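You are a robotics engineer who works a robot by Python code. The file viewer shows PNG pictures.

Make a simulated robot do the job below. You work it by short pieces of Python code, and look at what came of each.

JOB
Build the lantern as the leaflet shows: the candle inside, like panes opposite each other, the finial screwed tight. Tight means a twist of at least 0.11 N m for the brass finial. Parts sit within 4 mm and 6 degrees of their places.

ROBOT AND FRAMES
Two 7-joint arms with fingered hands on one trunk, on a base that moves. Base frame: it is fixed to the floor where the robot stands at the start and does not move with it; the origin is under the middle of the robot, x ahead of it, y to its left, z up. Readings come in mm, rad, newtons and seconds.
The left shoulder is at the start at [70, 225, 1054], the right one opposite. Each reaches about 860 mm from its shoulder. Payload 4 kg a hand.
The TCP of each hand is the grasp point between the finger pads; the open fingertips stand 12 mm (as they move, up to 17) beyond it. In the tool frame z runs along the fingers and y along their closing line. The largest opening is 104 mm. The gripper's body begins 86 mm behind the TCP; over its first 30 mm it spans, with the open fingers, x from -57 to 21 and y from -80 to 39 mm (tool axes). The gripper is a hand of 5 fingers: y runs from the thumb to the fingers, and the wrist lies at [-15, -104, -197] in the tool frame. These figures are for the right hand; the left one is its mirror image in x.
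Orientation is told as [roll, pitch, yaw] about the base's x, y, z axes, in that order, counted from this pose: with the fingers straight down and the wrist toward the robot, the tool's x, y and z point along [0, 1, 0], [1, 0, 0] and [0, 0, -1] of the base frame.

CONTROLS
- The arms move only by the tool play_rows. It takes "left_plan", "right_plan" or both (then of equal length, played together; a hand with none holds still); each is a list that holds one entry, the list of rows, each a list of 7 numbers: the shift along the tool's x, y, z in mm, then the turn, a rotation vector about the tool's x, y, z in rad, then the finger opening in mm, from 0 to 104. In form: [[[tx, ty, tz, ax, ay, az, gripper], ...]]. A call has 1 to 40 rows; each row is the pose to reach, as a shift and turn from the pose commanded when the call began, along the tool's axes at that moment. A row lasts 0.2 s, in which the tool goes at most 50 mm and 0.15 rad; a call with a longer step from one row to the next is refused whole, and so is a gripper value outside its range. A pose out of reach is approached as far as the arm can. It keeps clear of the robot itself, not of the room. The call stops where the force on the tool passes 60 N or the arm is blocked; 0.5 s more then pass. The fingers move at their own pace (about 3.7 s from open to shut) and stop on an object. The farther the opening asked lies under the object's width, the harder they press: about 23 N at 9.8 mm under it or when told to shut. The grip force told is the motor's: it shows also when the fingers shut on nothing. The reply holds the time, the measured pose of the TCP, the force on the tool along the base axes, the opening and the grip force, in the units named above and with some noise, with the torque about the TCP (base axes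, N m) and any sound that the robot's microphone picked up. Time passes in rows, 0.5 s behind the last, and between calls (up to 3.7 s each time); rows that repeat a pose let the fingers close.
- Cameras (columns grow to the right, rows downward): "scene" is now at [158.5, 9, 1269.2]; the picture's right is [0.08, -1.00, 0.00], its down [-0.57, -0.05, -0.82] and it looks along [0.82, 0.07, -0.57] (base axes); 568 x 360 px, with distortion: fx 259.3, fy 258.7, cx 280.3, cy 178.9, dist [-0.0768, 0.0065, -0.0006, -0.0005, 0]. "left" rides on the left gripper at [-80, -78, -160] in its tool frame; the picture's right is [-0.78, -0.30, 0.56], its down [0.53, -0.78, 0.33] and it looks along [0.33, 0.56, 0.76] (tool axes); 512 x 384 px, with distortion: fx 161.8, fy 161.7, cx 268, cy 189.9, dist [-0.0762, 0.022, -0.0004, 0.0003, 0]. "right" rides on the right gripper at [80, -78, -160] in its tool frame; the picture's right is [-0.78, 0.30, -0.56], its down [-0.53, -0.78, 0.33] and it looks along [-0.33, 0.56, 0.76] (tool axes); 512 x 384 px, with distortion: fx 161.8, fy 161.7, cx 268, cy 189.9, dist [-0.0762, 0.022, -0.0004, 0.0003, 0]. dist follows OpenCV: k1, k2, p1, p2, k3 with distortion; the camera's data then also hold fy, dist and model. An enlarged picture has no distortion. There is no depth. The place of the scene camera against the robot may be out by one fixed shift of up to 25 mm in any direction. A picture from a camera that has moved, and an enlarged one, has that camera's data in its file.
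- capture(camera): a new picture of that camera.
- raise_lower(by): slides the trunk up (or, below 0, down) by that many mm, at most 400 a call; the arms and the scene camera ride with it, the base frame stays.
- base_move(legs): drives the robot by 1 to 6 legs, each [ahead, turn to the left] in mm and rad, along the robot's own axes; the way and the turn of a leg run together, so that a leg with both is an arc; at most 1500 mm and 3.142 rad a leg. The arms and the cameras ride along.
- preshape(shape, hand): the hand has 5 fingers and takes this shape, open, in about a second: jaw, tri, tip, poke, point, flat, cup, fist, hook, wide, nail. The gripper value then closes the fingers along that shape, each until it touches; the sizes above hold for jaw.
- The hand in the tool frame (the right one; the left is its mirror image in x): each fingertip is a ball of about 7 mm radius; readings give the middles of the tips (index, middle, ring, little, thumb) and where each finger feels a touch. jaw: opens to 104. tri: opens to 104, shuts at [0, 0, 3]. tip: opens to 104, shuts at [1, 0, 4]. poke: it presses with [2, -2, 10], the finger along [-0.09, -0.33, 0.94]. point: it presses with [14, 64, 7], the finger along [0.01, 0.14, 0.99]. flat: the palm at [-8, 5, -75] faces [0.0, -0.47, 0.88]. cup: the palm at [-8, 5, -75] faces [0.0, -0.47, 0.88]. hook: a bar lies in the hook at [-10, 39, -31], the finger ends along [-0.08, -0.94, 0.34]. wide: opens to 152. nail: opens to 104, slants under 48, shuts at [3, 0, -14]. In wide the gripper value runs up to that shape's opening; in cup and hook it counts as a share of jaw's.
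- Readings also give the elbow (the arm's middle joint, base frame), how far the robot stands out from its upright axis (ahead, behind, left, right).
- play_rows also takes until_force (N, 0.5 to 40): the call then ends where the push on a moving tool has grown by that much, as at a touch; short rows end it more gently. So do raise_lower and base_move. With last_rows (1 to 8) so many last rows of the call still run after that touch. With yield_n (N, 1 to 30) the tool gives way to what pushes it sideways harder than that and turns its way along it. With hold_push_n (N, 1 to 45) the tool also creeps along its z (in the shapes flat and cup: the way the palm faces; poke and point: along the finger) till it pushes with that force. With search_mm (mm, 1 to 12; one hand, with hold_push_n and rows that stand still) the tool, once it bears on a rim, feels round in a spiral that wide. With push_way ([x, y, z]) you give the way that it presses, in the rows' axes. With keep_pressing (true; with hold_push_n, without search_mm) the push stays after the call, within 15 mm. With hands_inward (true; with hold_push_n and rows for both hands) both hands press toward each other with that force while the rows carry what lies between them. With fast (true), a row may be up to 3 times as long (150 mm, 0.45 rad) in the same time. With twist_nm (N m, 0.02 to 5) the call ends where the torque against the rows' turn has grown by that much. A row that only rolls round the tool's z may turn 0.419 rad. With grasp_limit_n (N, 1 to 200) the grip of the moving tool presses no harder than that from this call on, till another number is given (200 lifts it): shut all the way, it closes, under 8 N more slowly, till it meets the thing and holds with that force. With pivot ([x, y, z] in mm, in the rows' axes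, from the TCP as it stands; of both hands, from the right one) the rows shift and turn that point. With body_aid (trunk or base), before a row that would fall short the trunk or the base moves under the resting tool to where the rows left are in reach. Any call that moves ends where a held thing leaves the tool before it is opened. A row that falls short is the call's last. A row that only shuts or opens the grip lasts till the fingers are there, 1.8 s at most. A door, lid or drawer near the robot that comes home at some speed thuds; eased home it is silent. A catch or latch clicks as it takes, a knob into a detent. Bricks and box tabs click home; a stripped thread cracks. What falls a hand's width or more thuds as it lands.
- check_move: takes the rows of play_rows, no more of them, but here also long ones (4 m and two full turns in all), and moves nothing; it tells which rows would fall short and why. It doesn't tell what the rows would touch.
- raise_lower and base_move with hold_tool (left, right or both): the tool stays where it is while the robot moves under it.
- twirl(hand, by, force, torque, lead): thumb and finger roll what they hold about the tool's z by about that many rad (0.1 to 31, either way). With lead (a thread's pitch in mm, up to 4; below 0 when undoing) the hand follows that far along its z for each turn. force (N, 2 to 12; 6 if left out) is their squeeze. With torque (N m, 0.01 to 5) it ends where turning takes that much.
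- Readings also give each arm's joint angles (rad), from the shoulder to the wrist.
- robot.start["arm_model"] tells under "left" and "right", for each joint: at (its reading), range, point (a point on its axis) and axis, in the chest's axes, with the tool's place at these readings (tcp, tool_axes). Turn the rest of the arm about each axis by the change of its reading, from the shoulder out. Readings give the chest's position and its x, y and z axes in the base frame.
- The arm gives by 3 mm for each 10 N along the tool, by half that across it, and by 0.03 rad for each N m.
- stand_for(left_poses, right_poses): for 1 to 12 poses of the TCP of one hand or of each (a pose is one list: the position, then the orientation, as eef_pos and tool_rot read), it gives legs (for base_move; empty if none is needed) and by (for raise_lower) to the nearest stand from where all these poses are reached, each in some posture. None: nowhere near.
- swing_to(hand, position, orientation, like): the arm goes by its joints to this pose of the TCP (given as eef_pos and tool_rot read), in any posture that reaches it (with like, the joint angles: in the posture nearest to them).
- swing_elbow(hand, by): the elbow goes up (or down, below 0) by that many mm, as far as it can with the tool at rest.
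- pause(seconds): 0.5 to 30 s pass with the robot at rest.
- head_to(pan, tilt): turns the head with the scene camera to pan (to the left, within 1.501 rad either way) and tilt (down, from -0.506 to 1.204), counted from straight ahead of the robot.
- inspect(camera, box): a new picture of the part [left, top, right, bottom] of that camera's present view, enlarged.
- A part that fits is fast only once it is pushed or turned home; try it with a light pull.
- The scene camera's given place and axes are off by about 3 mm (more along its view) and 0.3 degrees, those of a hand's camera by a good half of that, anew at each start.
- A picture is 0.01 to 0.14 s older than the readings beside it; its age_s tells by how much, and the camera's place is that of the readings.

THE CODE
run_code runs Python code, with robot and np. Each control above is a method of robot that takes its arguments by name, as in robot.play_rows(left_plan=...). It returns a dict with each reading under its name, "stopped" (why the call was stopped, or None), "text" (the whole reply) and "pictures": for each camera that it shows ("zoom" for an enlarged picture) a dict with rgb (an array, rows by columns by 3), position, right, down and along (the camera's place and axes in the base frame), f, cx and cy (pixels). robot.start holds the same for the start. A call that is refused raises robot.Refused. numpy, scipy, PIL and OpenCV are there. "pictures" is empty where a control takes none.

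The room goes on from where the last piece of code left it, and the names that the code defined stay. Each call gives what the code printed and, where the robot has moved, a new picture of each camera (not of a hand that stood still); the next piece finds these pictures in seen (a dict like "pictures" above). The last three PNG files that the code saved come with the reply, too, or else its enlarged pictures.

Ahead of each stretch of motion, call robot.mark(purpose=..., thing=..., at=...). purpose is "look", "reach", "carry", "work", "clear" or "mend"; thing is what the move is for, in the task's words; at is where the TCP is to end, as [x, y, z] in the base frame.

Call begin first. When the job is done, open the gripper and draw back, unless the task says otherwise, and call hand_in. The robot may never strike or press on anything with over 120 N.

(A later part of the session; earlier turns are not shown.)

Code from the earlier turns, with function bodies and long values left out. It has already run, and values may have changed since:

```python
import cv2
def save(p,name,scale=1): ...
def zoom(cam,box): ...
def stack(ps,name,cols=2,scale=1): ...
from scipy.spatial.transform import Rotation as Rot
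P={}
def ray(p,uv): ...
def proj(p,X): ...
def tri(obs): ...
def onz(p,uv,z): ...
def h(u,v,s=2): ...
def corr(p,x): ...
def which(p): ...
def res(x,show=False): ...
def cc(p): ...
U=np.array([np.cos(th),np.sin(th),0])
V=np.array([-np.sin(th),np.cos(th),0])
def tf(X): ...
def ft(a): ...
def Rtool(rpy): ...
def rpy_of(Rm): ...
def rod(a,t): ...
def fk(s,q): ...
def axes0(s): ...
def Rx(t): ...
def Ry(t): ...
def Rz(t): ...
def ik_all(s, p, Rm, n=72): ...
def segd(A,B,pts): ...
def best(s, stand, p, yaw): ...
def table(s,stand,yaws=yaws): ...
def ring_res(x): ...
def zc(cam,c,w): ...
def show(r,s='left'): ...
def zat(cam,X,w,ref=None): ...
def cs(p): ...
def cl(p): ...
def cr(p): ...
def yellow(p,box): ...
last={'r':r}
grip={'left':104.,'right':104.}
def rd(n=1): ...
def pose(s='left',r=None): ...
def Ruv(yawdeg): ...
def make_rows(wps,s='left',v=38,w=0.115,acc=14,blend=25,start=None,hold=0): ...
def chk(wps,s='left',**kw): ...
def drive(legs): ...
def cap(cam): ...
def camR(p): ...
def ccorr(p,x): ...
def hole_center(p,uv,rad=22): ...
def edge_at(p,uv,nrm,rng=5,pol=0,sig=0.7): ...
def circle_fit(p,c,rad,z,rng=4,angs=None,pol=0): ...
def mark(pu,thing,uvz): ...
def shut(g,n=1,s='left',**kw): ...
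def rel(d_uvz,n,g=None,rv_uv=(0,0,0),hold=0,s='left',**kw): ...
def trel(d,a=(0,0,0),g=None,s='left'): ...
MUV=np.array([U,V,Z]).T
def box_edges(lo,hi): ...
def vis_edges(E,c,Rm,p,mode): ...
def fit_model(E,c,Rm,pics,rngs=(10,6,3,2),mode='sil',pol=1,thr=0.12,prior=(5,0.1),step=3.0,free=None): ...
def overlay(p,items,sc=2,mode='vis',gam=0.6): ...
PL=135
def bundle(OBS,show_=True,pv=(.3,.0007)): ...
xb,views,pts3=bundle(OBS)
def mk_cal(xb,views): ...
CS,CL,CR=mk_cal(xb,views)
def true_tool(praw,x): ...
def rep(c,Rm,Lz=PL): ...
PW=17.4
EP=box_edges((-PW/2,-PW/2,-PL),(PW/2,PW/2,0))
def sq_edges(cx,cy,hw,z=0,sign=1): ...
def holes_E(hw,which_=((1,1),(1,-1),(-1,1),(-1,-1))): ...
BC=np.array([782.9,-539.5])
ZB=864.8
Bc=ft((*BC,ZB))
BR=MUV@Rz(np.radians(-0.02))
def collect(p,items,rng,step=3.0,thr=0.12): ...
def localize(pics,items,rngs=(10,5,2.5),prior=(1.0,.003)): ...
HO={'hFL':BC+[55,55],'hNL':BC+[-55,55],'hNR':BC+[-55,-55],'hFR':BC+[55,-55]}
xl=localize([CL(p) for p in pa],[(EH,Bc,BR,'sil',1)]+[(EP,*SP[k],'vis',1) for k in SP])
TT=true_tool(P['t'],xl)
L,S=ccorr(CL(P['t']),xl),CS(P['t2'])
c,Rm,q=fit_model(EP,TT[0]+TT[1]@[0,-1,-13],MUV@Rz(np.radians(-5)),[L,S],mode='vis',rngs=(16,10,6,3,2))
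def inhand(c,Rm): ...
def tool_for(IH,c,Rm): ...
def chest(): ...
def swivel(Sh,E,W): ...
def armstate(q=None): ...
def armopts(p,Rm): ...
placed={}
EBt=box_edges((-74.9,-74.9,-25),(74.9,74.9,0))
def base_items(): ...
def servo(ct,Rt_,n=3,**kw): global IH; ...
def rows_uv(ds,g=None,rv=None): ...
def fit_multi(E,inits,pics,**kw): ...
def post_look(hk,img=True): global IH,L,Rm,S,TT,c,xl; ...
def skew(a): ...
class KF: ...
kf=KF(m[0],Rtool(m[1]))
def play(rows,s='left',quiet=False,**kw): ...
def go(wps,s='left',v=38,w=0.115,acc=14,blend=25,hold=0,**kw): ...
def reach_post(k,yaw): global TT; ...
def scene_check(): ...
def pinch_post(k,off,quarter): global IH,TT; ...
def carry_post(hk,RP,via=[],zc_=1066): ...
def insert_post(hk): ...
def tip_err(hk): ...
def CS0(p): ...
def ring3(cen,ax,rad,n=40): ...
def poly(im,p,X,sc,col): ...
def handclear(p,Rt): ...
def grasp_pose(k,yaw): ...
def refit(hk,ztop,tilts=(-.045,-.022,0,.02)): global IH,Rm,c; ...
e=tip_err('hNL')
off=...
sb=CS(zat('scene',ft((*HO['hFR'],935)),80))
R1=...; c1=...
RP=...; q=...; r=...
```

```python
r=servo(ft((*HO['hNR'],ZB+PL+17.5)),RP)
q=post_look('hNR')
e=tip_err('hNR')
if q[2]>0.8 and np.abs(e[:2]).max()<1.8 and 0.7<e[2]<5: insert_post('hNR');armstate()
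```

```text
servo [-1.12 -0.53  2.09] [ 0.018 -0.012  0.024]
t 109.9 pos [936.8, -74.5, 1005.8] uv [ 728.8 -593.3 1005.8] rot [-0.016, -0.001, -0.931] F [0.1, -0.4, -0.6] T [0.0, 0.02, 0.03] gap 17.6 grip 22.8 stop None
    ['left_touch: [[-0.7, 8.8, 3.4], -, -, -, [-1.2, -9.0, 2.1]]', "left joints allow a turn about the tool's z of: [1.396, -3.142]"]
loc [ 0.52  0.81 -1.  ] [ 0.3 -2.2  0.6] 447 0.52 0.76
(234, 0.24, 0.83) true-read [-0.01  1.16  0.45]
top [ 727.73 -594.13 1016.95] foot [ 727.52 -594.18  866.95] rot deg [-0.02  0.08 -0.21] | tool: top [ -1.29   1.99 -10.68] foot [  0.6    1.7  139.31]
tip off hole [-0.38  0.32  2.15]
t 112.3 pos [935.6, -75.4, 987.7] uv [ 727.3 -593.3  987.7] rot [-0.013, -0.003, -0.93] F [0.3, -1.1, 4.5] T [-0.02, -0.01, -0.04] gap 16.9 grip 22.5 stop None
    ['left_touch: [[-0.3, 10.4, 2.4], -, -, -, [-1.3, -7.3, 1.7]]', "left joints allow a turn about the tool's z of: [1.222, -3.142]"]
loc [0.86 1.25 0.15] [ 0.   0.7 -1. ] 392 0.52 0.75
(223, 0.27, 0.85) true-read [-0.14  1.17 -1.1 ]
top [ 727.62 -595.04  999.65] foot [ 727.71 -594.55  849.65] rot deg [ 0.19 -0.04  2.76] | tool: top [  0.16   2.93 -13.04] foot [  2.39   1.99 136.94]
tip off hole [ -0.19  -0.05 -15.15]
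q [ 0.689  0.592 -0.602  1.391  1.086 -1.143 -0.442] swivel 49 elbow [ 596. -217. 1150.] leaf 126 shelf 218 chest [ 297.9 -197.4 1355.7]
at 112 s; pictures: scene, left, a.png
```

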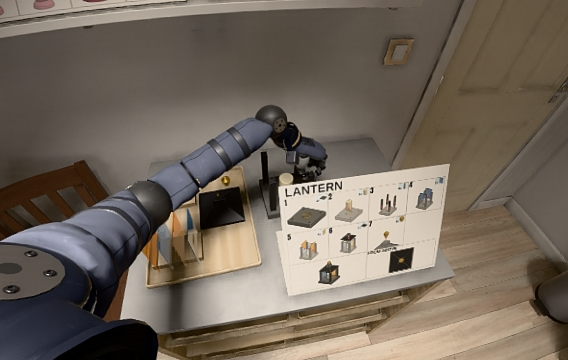

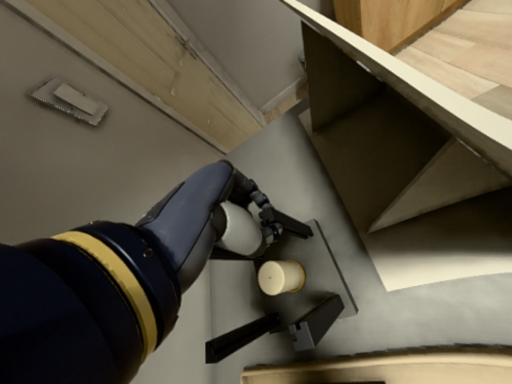

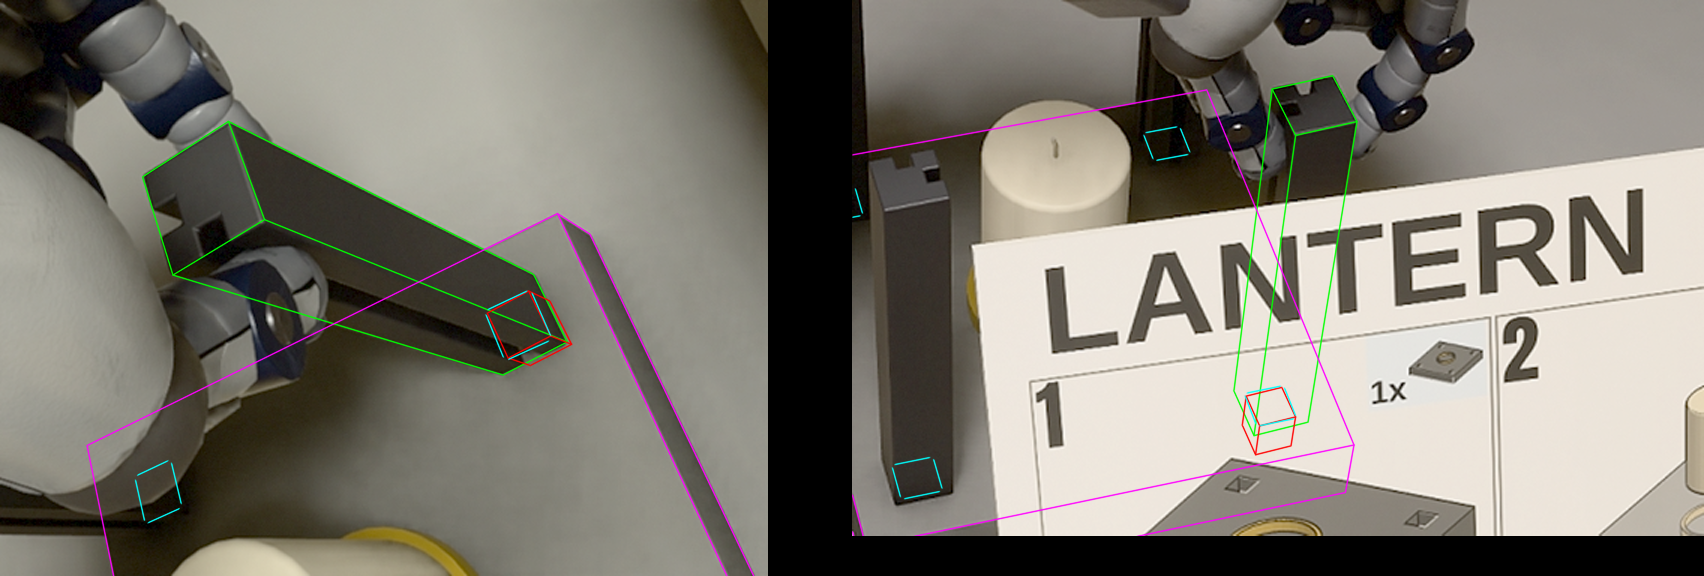

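```python
zt=zat('left',c,60);zt=ccorr(CL(zt),xl)
def rectify(p,c_,R_,half=12,sc=20,z=0):
    g=(np.arange(2*half*sc)+.5)/sc-half;A,B=np.meshgrid(g,g)
    X=c_+(-B.ravel())[:,None]*R_[:,0]+(-A.ravel())[:,None]*R_[:,1]+z*R_[:,2]
    uv=proj(p,X).reshape(len(g),len(g),2).astype(np.float32)
    im=cv2.remap((255*(p['rgb']/255.)**.55).astype(np.uint8),uv[...,0],uv[...,1],cv2.INTER_CUBIC)
    for k in range(-half,half+1,2):
        i=int((k+half)*sc);cv2.line(im,(i,0),(i,6),(255,255,0));cv2.line(im,(0,i),(6,i),(255,255,0))
    return im
z2_=ccorr(CL(zat('left',placed['hNL'][0],85)),xl)
stack([rectify(zt,c,Rm),rectify(z2_,*placed['hNL'])],'b.png')
j=views.index('l4');L4=ccorr(CL(P['l_panes4']),xb[21+6*j:27+6*j]);SPn=CS(zat('scene',ft((660,-195,920)),115))
j=views.index('l0');L0=ccorr(CL(P['l_tray']),xb[21+6*j:27+6*j])
def pane_E(w=98.,hh=132.,t=3.): return box_edges((-w/2,-t/2,-hh),(w/2,t/2,0))
PN={}
for w,hh,t in[(97,132,3),(98,132,3),(99,132,3),(98,131,3),(98,133,3),(98,132,2.5),(98,132,3.5)]:
    o=[]
    for k,v_ in [(1,-142.6),(2,-178.8),(3,-214.8),(4,-250.8)]:
        c1,R1,q=fit_model(pane_E(w,hh,t),ft((658,v_,976.2)),MUV@Rz(-.01)@Rx(.033),[L4,SPn,L0],mode='sil',pol=0,rngs=(4,2.5,2),prior=(2,.02));o.append(q[1:])
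        if (w,hh,t)==(98,132,3): PN[k]=(c1,R1)
    print(w,hh,t,o)
for k in PN: rep(*PN[k],132)
stack([overlay(p,[(pane_E(),*PN[k]) for k in PN],1.5,gam=1,mode='sil') for p in(L4,SPn)],'a.png')
```

```text
97 132 3 [(0.27, 0.86), (0.26, 0.86), (0.27, 0.81), (0.46, 0.87)]
98 132 3 [(0.24, 0.86), (0.26, 0.88), (0.22, 0.89), (0.28, 0.86)]
99 132 3 [(0.25, 0.83), (0.26, 0.84), (0.25, 0.88), (0.28, 0.86)]
98 131 3 [(0.28, 0.87), (0.26, 0.86), (0.2, 0.89), (0.26, 0.87)]
98 133 3 [(0.26, 0.87), (0.26, 0.88), (0.22, 0.87), (0.27, 0.88)]
98 132 2.5 [(0.29, 0.87), (0.31, 0.9), (0.26, 0.88), (0.31, 0.88)]
98 132 3.5 [(0.31, 0.85), (0.3, 0.85), (0.27, 0.87), (0.32, 0.9)]
top [ 658.3  -142.86  978.39] foot [ 660.5  -138.06  846.5 ] rot deg [ 2.09 -0.96 -0.56] | tool: top [ -51.89 -451.59    7.58] foot [ -47.65 -456.71  139.41]
top [ 658.26 -178.64  975.89] foot [ 658.56 -174.93  843.94] rot deg [ 1.61 -0.13 -0.64] | tool: top [ -53.23 -415.85   10.21] foot [ -50.94 -419.94  142.12]
top [ 657.83 -214.65  975.83] foot [ 658.19 -210.84  843.89] rot deg [ 1.65 -0.15 -0.72] | tool: top [ -55.01 -379.88   10.4 ] foot [ -52.65 -384.07  142.31]
top [ 657.44 -250.74  976.08] foot [ 657.71 -246.68  844.14] rot deg [ 1.76 -0.12 -0.58] | tool: top [ -56.75 -343.83   10.28] foot [ -54.47 -348.27  142.19]
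at 112 s; pictures: b.png, a.png
```

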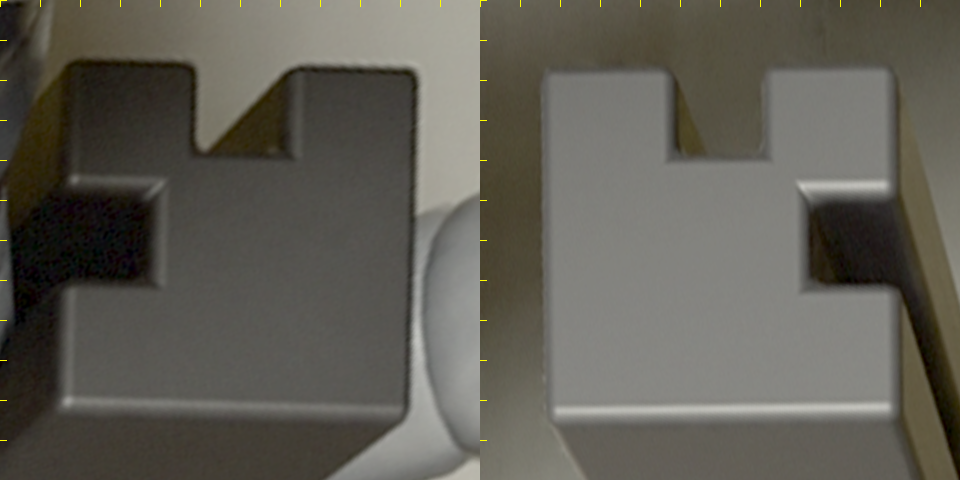

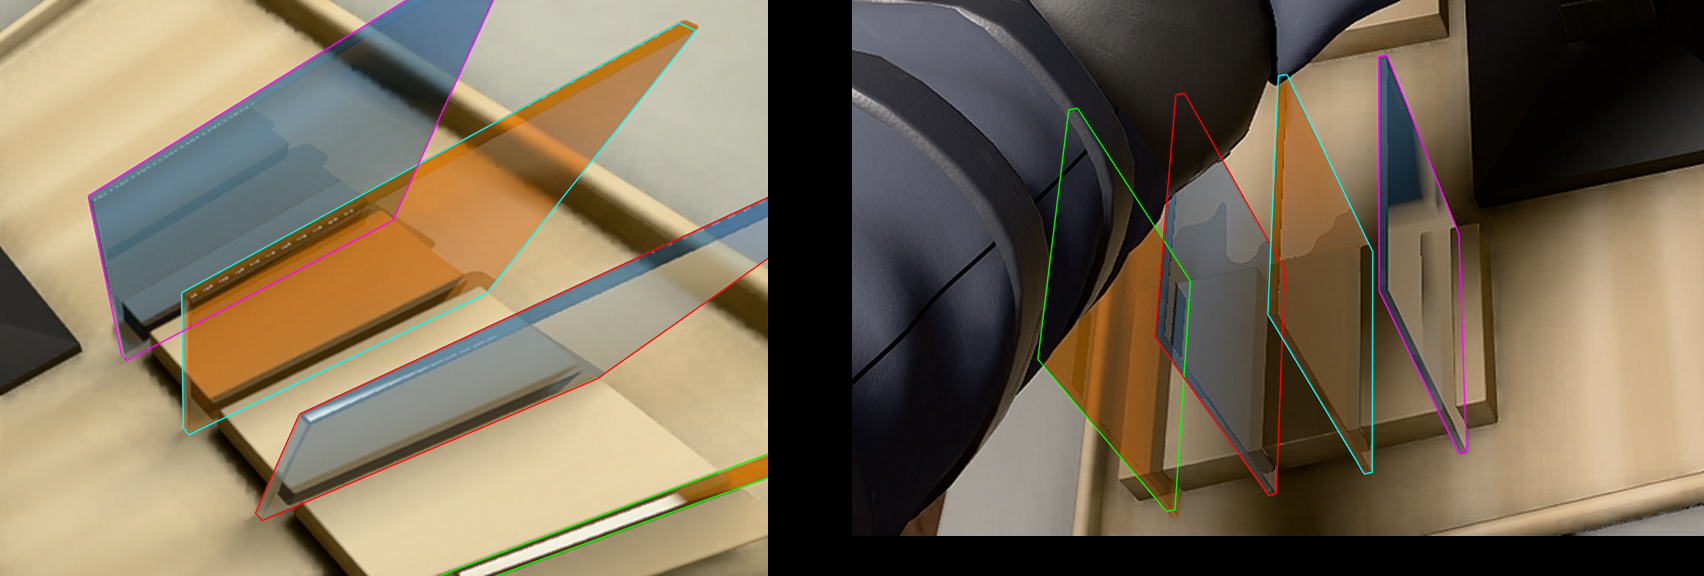

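```python
PWD,PH,PT=98.4,132.,3.;EN=pane_E(PWD,PH,PT)
for k,u_,v_ in [(1,658.7,-142.65),(2,658.3,-178.65),(3,657.9,-214.65),(4,657.5,-250.7)]: PN[k]=(ft((u_,v_,976.0)),MUV@Rz(np.radians(-.65))@Rx(np.radians(1.7)))
mark('clear','post',(*HO['hNR'],1040))
r=play([[0,0,-.7,0,0,.013,0.],[0,0,-1.4,0,0,.026,0.]]+[[0,0,-2.2,0,0,.026,32.]]*4)
if r['left_finger_gap']<28: r=shut(32,1)
placed['hNR']=(ft((*HO['hNR'],ZB+PL)),BR)
def pane_grasp(k,depth=8.5):
    c_,R_=PN[k];Rt=Rot.from_rotvec(U*0.012).as_matrix()@Ruv(-90.65);return c_-R_[:,2]*depth+Rt@[0,0.3,0],Rt
pg,Rg=pane_grasp(4)
up=kf.p.copy();up[2]=1045
r=go([(up,None,32),(ft((715,-540,1050)),None,40)],acc=10)
mark('reach','blue pane',tf(pg))
r=robot.preshape(shape='tri',hand='left');last['r']=r;grip['left']=14.
r=go([(ft((705,-400,1050)),None,14),(pg+[0,0,75],Rg,14),(pg+[0,0,30],None,14)],v=26,acc=9);armstate();print(r['left_fingertips'])
def pane_pre(k):
    global TT,L,S
    p0,Rs=pose();ref=cap('left');p=zat('left',PN[k][0]-[0,0,25],170,ref)
    its=[(EN,*PN[j],'sil',0) for j in PN]
    x=localize([CL(p)],its,rngs=(6,3,2));TT=true_tool(p,x);L=ccorr(CL(p),x);rep(*PN[k],PH)
    S=CS(zat('scene',PN[k][0],80))
    stack([overlay(q,[(EN,*PN[j]) for j in PN],1.5,gam=.8,mode='sil') for q in(L,S)],'a.png')
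pane_pre(4);scene_check()
```

```text
t 114.5 pos [936.8, -75.1, 988.5] uv [ 728.5 -593.8  988.5] rot [-0.009, -0.004, -0.954] F [0.5, 0.0, -0.2] T [0.0, 0.0, -0.02] gap 33.2 grip 0.0 stop None
    ['left_mean force: [0.08, -0.1, -0.36]', "left joints allow a turn about the tool's z of: [1.222, -3.142]"]
t 116.5 pos [896.1, -38.1, 1049.9] uv [ 716.  -540.2 1049.9] rot [-0.01, -0.004, -0.953] F [0.3, -0.3, 0.4] T [-0.01, -0.01, -0.01] gap 36.7 grip 0.1 stop None
    ["left joints allow a turn about the tool's z of: [2.618, -1.745]"]
t 121.3 pos [683.2, 166.5, 997.9] uv [ 656.9 -250.9  997.9] rot [-0.001, 0.015, -0.98] F [-0.4, -0.4, -0.1] T [-0.02, 0.01, 0.03] gap 13.5 grip 0.1 stop None
    ["left joints allow a turn about the tool's z of: [2.793, -2.793]"]
q [-0.733  0.955  0.6    2.012  1.546 -1.133 -0.887] swivel 75 elbow [ 443.   63. 1208.] leaf 343 shelf 269 chest [ 295.5 -198.  1353.3]
[[-9.8, 14.3, 3.5], [8.5, 13.7, 3.7], [25.1, -6.7, -54.8], [36.1, -8.3, -60.7], [-1.0, -14.6, 3.2]]
loc [-0.33  0.44  0.85] [-2.3 -1.1  1.6] 240 0.36 0.71
top [ 657.5 -250.7  976. ] foot [ 657.54 -246.78  844.06] rot deg [ 1.7  -0.02 -0.65] | tool: top [-0.64  0.23 21.35] foot [ -0.83  -1.48 153.34]
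base shift [ 0.05 -0.14  0.  ] [-0.   -0.    0.01] (271, 0.01, 0.9)
hFR top off [-0.1   0.35] (163, 0.26, 0.97)
hFL top off [-0.15  0.28] (165, 0.21, 0.95)
hNL top off [0.05 0.18] (156, 0.24, 0.98)
hNR top off [0.04 0.66] (93, 0.49, 0.78)
at 121 s; pictures: scene, left, a.png, b.png
```

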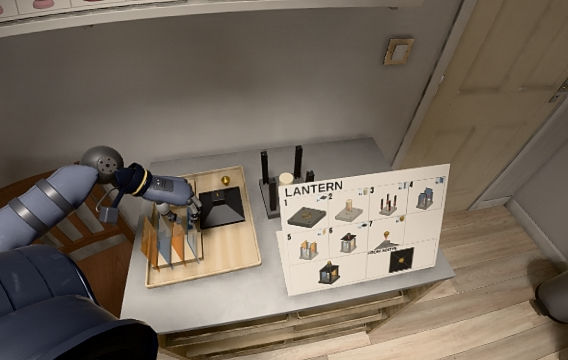

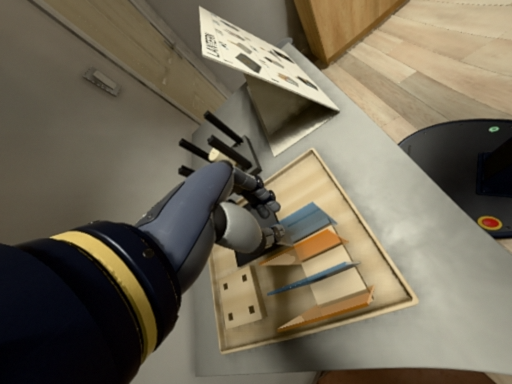

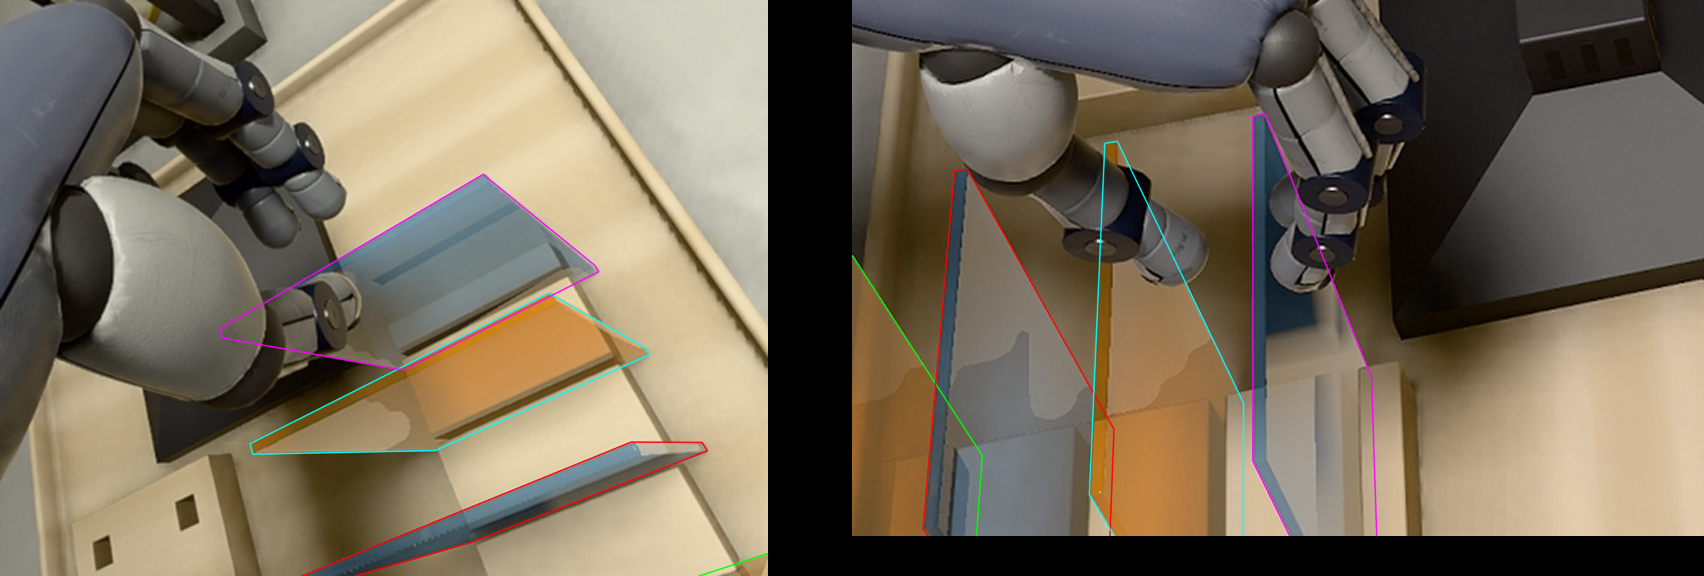

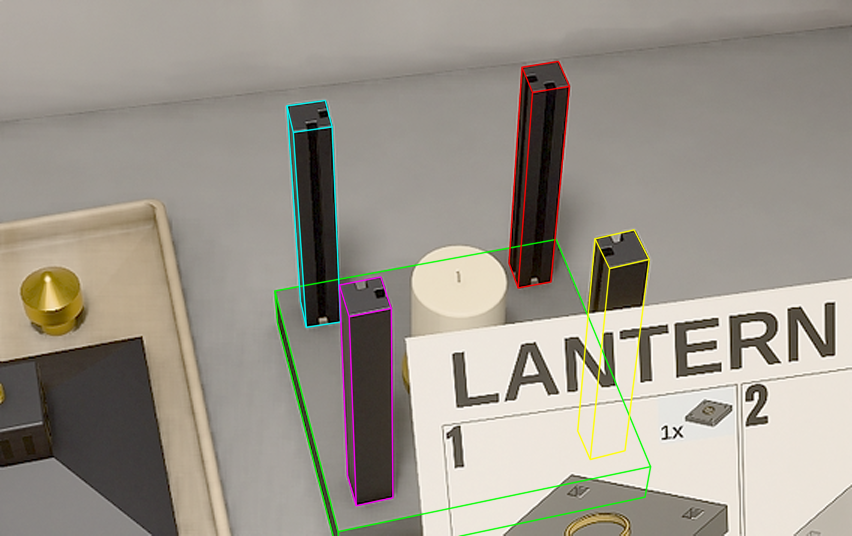

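```python
r=play([[-0.3*z/31,0.5*z/31,z,0,0,0,14.] for z in (5,14,23,29,31)])
if np.linalg.norm(r['left_contact_force'])<2.5 and not any(r.get('left_touch') or []):
    r=shut(0,2,grasp_limit_n=18);print(r['left_fingertips'])
p0,Rs=pose();TT=pose();L=CL(zat('left',p0-[0,0,35],150));S=CS(zat('scene',p0-[0,0,55],110))
c,Rm,q=fit_multi(EN,[(PN[4][0]+V*d,PN[4][1]) for d in(-1,0,1,2)],[L,S],mode='sil',pol=0,rngs=(6,3,2),prior=(2,.02));print(q);rep(c,Rm,PH)
stack([overlay(p,[(EN,c,Rm)],1.5,gam=.8,mode='sil') for p in(L,S)],'a.png')
```

```text
t 122.7 pos [682.5, 165.1, 967.0] uv [ 655.5 -251.7  967. ] rot [-0.001, 0.015, -0.98] F [1.3, -0.8, 0.1] T [0.0, 0.04, -0.01] gap 13.5 grip 0.1 stop None
    ["left joints allow a turn about the tool's z of: [2.793, -2.967]"]
t 124.4 pos [682.2, 165.0, 966.7] uv [ 655.2 -251.6  966.7] rot [-0.001, 0.015, -0.98] F [-0.6, -0.3, -0.3] T [-0.01, -0.03, -0.02] gap 0.2 grip 18.1 stop None
    ['left_mean force: [-0.02, -0.2, 0.22]', 'left_touch: [[-7.8, 1.2, 4.8], [8.8, 1.2, 2.8], -, -, [0.1, -1.5, 3.4]]', "left joints allow a turn about the tool's z of: [2.793, -2.967]"]
[[-8.3, 4.6, 4.7], [9.1, 6.1, 3.0], [24.9, -7.1, -61.7], [35.7, -7.6, -68.8], [0.5, -6.8, 3.2]]
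(245, 0.31, 0.87)
top [ 657.89 -251.12  979.28] foot [ 659.54 -246.85  847.36] rot deg [ 1.85 -0.72 -1.39] | tool: top [  2.64  -0.66 -12.58] foot [  4.36  -2.98 119.39]
at 124 s; pictures: scene, left, a.png
```

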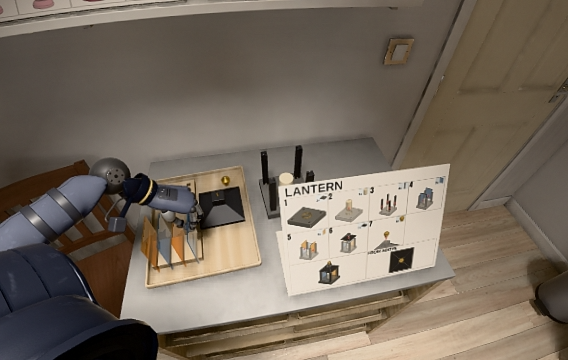

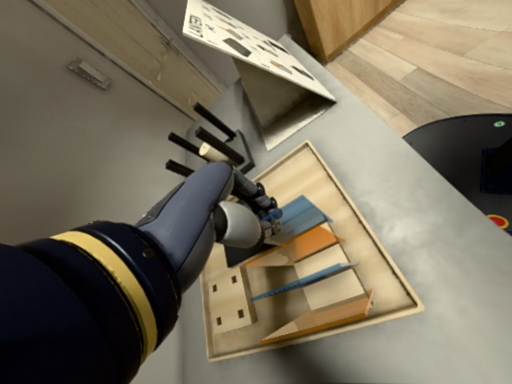

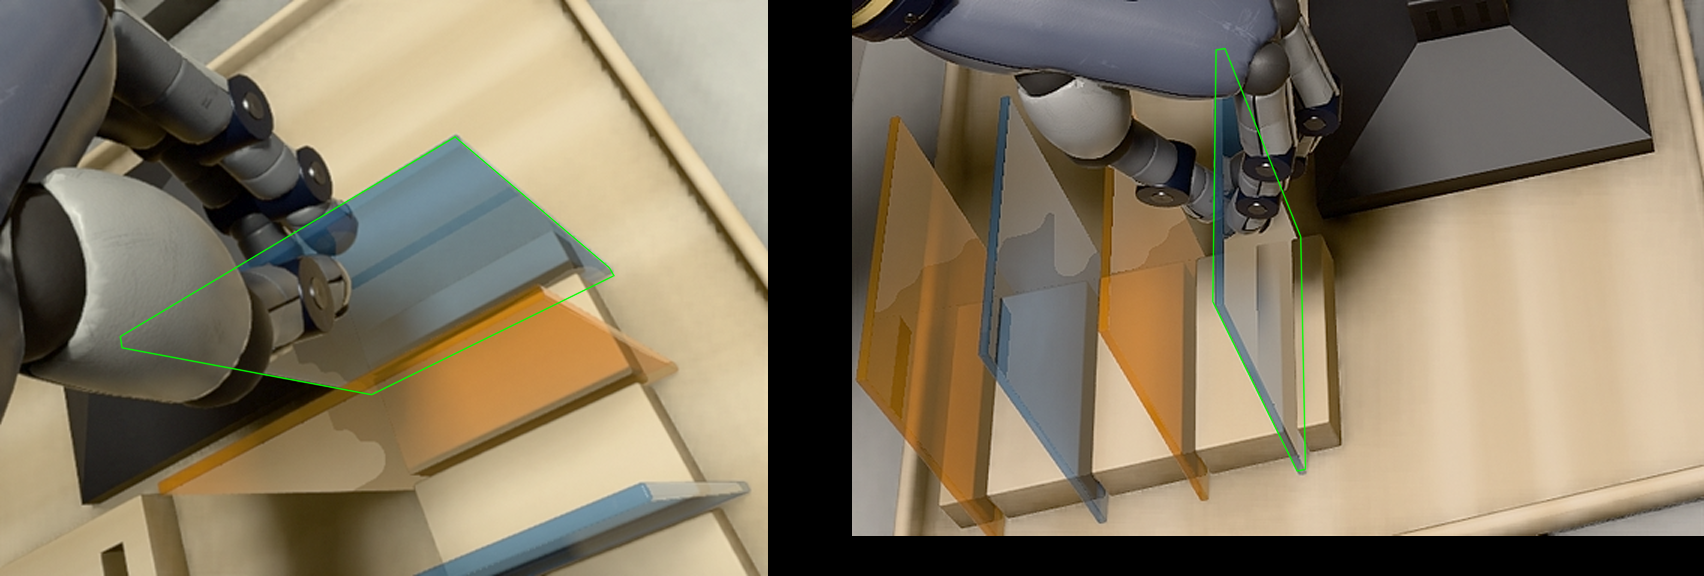

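```python
ZT=ZB+PL
SIDE={'R':(BC+[0,-55],0),'L':(BC+[0,55],0),'F':(BC+[55,0],np.pi/2),'N':(BC+[-55,0],np.pi/2)}
def pane_target(sd,zbot): return ft((*SIDE[sd][0],zbot+PH)),BR@Rz(SIDE[sd][1])
def nominal_IH(top): return (np.array(top,float),Rx(0.012)@Ruv(-90).T@MUV@Rz(np.radians(-1)))
IH=nominal_IH([1.5,-0.3,-9.5])
pt,Rt=tool_for(IH,*pane_target('R',ZT+17));print(tf(pt),rpy_of(Rt),handclear(pt,Rt),handclear(pt+V*110,Rt))
wps=[(kf.p+[0,0,70]-V*1.5,None,None),(ft((700,-380,pt[2])),Rt,None),(pt,None,None),(pt-[0,0,7],None,None)]
t=robot.check_move(left_plan=[make_rows(wps,start=(kf.p,kf.R),acc=8,blend=35)])['text'];print(t)
def pane_look(sd,wide=False):
    global TT,xl,L,S,c,Rm,IH,Ls,Ss
    p0,Rs=pose();ref=cap('left');refs=cap('scene')
    c0,R0_=p0+Rs@IH[0],Rs@IH[1]
    pa=[zat('left',ft((*HO[k],ZT-25)),90,ref) for k in HO]+[zat('left',c0-[0,0,30],170,ref)]
    xl=localize([CL(p) for p in pa],[(EBt,Bc,BR,'vis',0)]+[(EP,*placed[k],'vis',1) for k in placed]);TT=true_tool(pa[0],xl)
    cor=[c0-R0_[:,2]*min(PH-10,c0[2]-ZT-5)+s_*R0_[:,0]*PWD/2*.8 for s_ in(-1,1)]
    Ls=[ccorr(CL(p),xl) for p in [pa[-1]]+[zat('left',X,85,ref) for X in cor]]
    Ss=[CS(zat('scene',c0-[0,0,75],125,refs)),CS(zat('scene',(cor[0]+cor[1])/2,80,refs))]
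    c0,R0_=TT[0]+TT[1]@IH[0],TT[1]@IH[1]
    if wide: inits=[(c0+R0_[:,1]*dy,R0_@Rx(a)@Rz(b)) for dy in(-1,1) for a in(-.04,-.02,0,.02,.04) for b in(-.04,0,.04)]
    else: inits=[(c0+R0_[:,1]*dy,R0_) for dy in(-2,-1,0,1,2)]
    c,Rm,q=fit_multi(EN,inits,[Ls[0],Ss[0]],mode='sil',pol=0,rngs=(7,4,2),prior=(2,.03),step=5)
    c,Rm,q=fit_model(EN,c,Rm,Ls+Ss,mode='sil',pol=0,rngs=(3,2,1.5),prior=(2,.03));print(q);rep(c,Rm,PH)
    IH=inhand(c,Rm);pane_err(sd,True)
    stack([overlay(p,[(EN,c,Rm)]+[(EP[:0],c,Rm)],1.4,gam=.7,mode='sil') for p in(Ls[0],Ss[1],Ls[1],Ls[2])],'a.png');return q
def pane_err(sd,pr=False):
    ct,Rt_=pane_target(sd,ZT);out=[]
    for s_ in(-1,1):
        a=np.array([s_*PWD/2,0,-PH]);out.append(Rt_.T@(c+Rm@a-ct-Rt_@a))
    if pr: print('corner off (along, across, up)',out[0].round(2),out[1].round(2))
    return np.array(out)
if t.startswith('every row'):
    mark('carry','blue pane',(*SIDE['R'][0],987))
    r=go(wps,acc=8,blend=35);armstate();print(r['left_fingertips'])
    pane_look('R',True)
```

```text
[ 781.407 -594.94  1139.304] [-0.    -0.012 -0.95 ] {'neck': 202, 'cam': 197, 'thumb': 167, 'shelf': 28, 'camshelf': 132} {'neck': 201, 'cam': 209, 'thumb': 167, 'shelf': 34, 'camshelf': 140}
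every row is in reach
left fingertips at the last pose, as now bent (base frame): [[977.0, -55.0, 1129.0], [992.0, -46.0, 1130.0], [997.0, -26.0, 1194.0], [1005.0, -18.0, 1200.0], [977.0, -41.0, 1129.0]]
t 128.7 pos [980.0, -45.2, 1132.7] uv [ 781.  -593.7 1132.7] rot [-0.002, -0.014, -0.953] F [0.6, -0.3, -1.2] T [0.03, 0.0, 0.0] gap 0.2 grip 17.9 stop None
    ['left_touch: [[-10.2, 0.0, 4.2], [8.4, 0.6, 3.2], -, -, [-1.2, -1.4, 2.8]]', "left joints allow a turn about the tool's z of: [0.175, -0.349]"]
q [-1.169  2.445  0.756  1.297  2.525 -0.602 -0.752] swivel 125 elbow [ 655. -235. 1445.] leaf 287 shelf 68 chest [ 297.6 -196.9 1355.7]
[[-9.8, 3.8, 3.6], [8.8, 6.1, 3.7], [25.0, -3.6, -64.7], [36.6, -4.7, -70.6], [-1.3, -6.9, 3.4]]
loc [-0.12  0.5   0.2 ] [-0.6  1.1 -2. ] 736 0.44 0.8
(532, 0.28, 0.99)
top [ 780.75 -594.14 1143.42] foot [ 779.85 -586.01 1011.67] rot deg [ 3.53  0.39 -3.08] | tool: top [ -0.56   1.01 -11.15] foot [ -0.83  -8.92 120.48]
corner off (along, across, up) [-2.99 11.09 12.37] [-3.13  5.89 11.37]
at 129 s; pictures: scene, left, a.png
```

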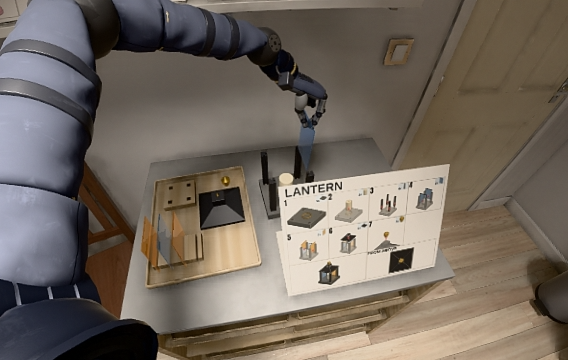

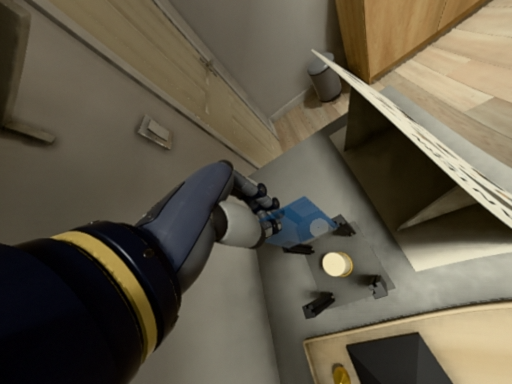

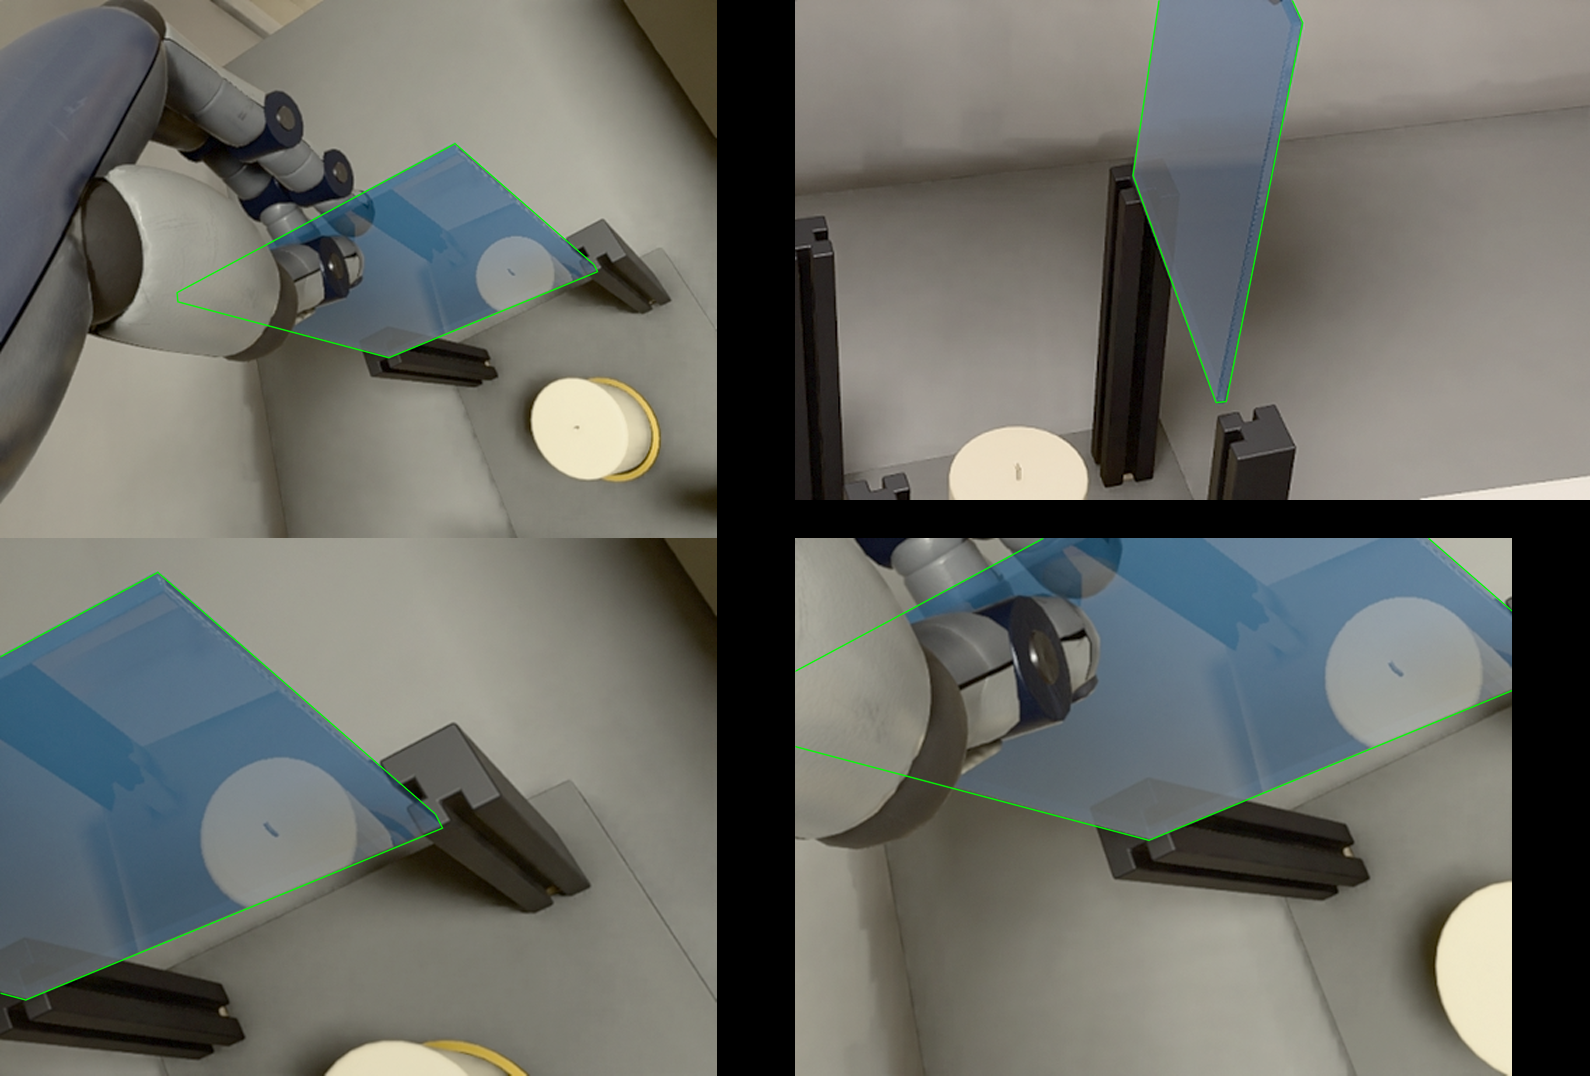

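```python
def servo_rows(ct,Rt_,n=3):
    pt,Rt=tool_for(inhand(c,Rm),ct,Rt_)
    d=TT[1].T@(pt-TT[0]);a=Rot.from_matrix(TT[1].T@Rt).as_rotvec()
    f=(1-np.cos(np.pi*np.arange(1,n+1)/n))/2
    return [[float(x) for x in np.r_[d*t,a*t,grip['left']]] for t in f]
rows=servo_rows(*pane_target('R',ZT+4),4)
print(robot.check_move(left_plan=[rows])['text'])
rows2=rows+[servo_rows(*pane_target('R',ZT-z),1)[0] for z in range(0,140,15)]
print(robot.check_move(left_plan=[rows2])['text'])
print(last['r']['trunk travel left (down, up)'])
```

```text
every row is in reach
left fingertips at the last pose, as now bent (base frame): [[978.0, -55.0, 1121.0], [994.0, -45.0, 1121.0], [997.0, -24.0, 1190.0], [1005.0, -15.0, 1195.0], [978.0, -41.0, 1121.0]]
left hand would fall short: row 7, 8, 9, 10, 11, 12, 13, 14 (row 7: joint 1, 5 at its end (1 is at the shoulder); short by 5.0 mm and 0.0 rad; another posture of the arm reaches the last pose; with body_aid the robot looks for a place from which the rows are in reach)
left fingertips at the last pose, as now bent (base frame): [[978.0, -55.0, 982.0], [994.0, -44.0, 982.0], [997.0, -23.0, 1051.0], [1006.0, -14.0, 1056.0], [978.0, -40.0, 982.0]]
[-849.0, 91.0]
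at 129 s; pictures: scene
```

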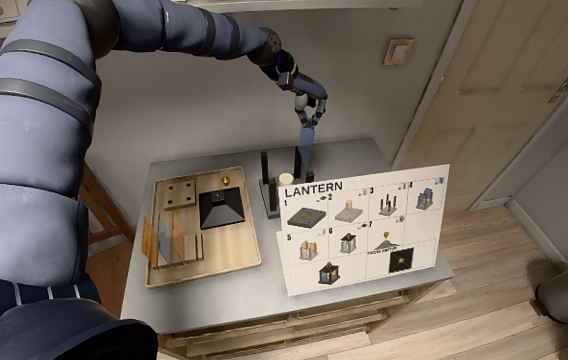

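```python
r=play(rows);armstate();q=pane_look('R')
```

```text
t 130.0 pos [983.3, -45.5, 1125.4] uv [ 783.6 -595.8 1125.4] rot [0.004, -0.075, -0.898] F [0.9, 0.4, -0.6] T [-0.03, 0.03, -0.02] gap 0.2 grip 18.1 stop None
    ['left_touch: [[-4.6, 0.5, 3.8], [9.2, 1.0, 2.8], -, -, [0.8, -2.7, 2.7]]', "left joints allow a turn about the tool's z of: [0.175, -0.175]"]
q [-1.159  2.424  0.714  1.353  2.564 -0.482 -0.75 ] swivel 127 elbow [ 655. -228. 1443.] leaf 270 shelf 86 chest [ 297.4 -198.3 1354. ]
loc [0.92 0.91 0.27] [-0.2  1.1 -1.1] 708 0.29 0.82
(537, 0.3, 0.97)
top [ 783.81 -594.85 1132.15] foot [ 789.01 -593.47 1000.26] rot deg [ 0.6  -2.26  7.12] | tool: top [ 0.67  0.5  -7.97] foot [  5.62 -10.34 123.49]
corner off (along, across, up) [ 6.53 -5.07 -1.53] [5.69 7.13 2.44]
at 130 s; pictures: scene, left, a.png
```

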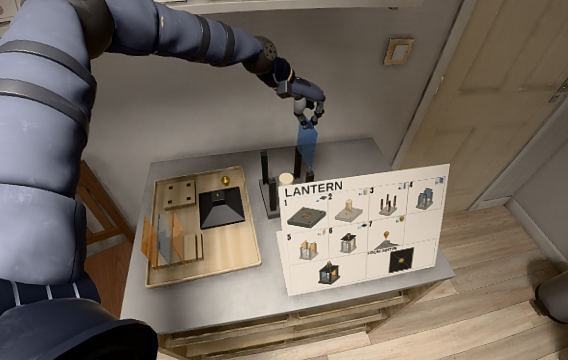

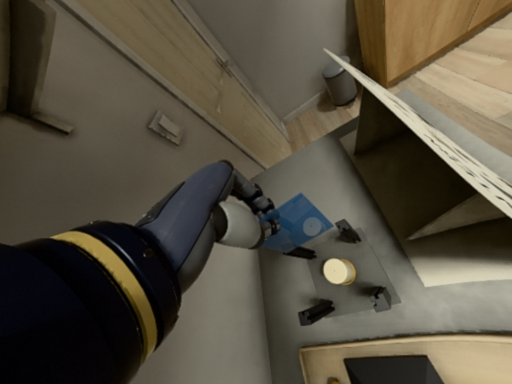

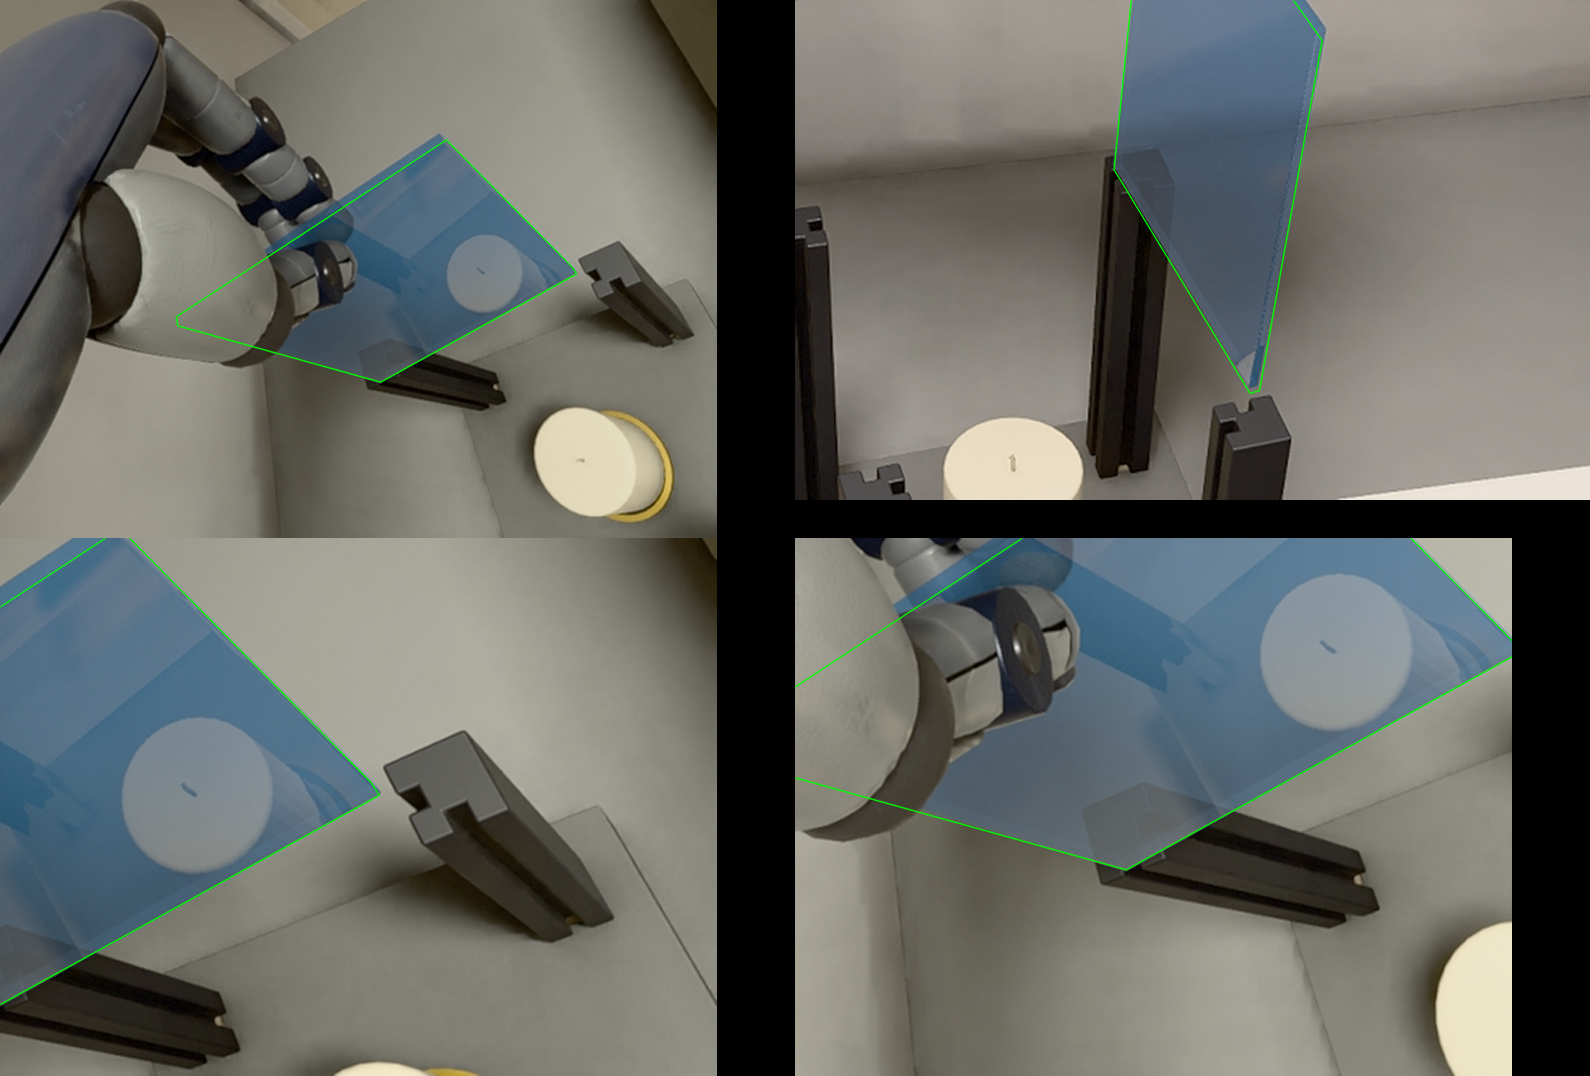

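```python
print(last['r']['left_fingertips'])
IH=(IH[0]+[-1.5,-1,-3],IH[1])
q=pane_look('R')
stack([zat('left',pose()[0]+[0,0,15],85),zat('scene',pose()[0]+[0,0,20],70)],'b.png',2,1.4)
```

```text
[[-4.0, 5.8, 4.1], [9.0, 4.8, 2.4], [25.0, -3.6, -64.7], [36.6, -4.7, -70.6], [1.7, -6.9, 1.5]]
loc [0.9  0.86 0.28] [-0.4  1.2 -1.1] 708 0.32 0.8
(517, 0.25, 0.99)
top [ 784.16 -595.87 1134.93] foot [ 788.42 -592.68 1003.03] rot deg [ 1.39 -1.85  6.94] | tool: top [  0.94   1.72 -10.65] foot [  5.08 -10.97 120.67]
corner off (along, across, up) [ 5.9  -4.1   1.52] [5.13 7.74 4.95]
at 130 s; pictures: a.png, b.png
```

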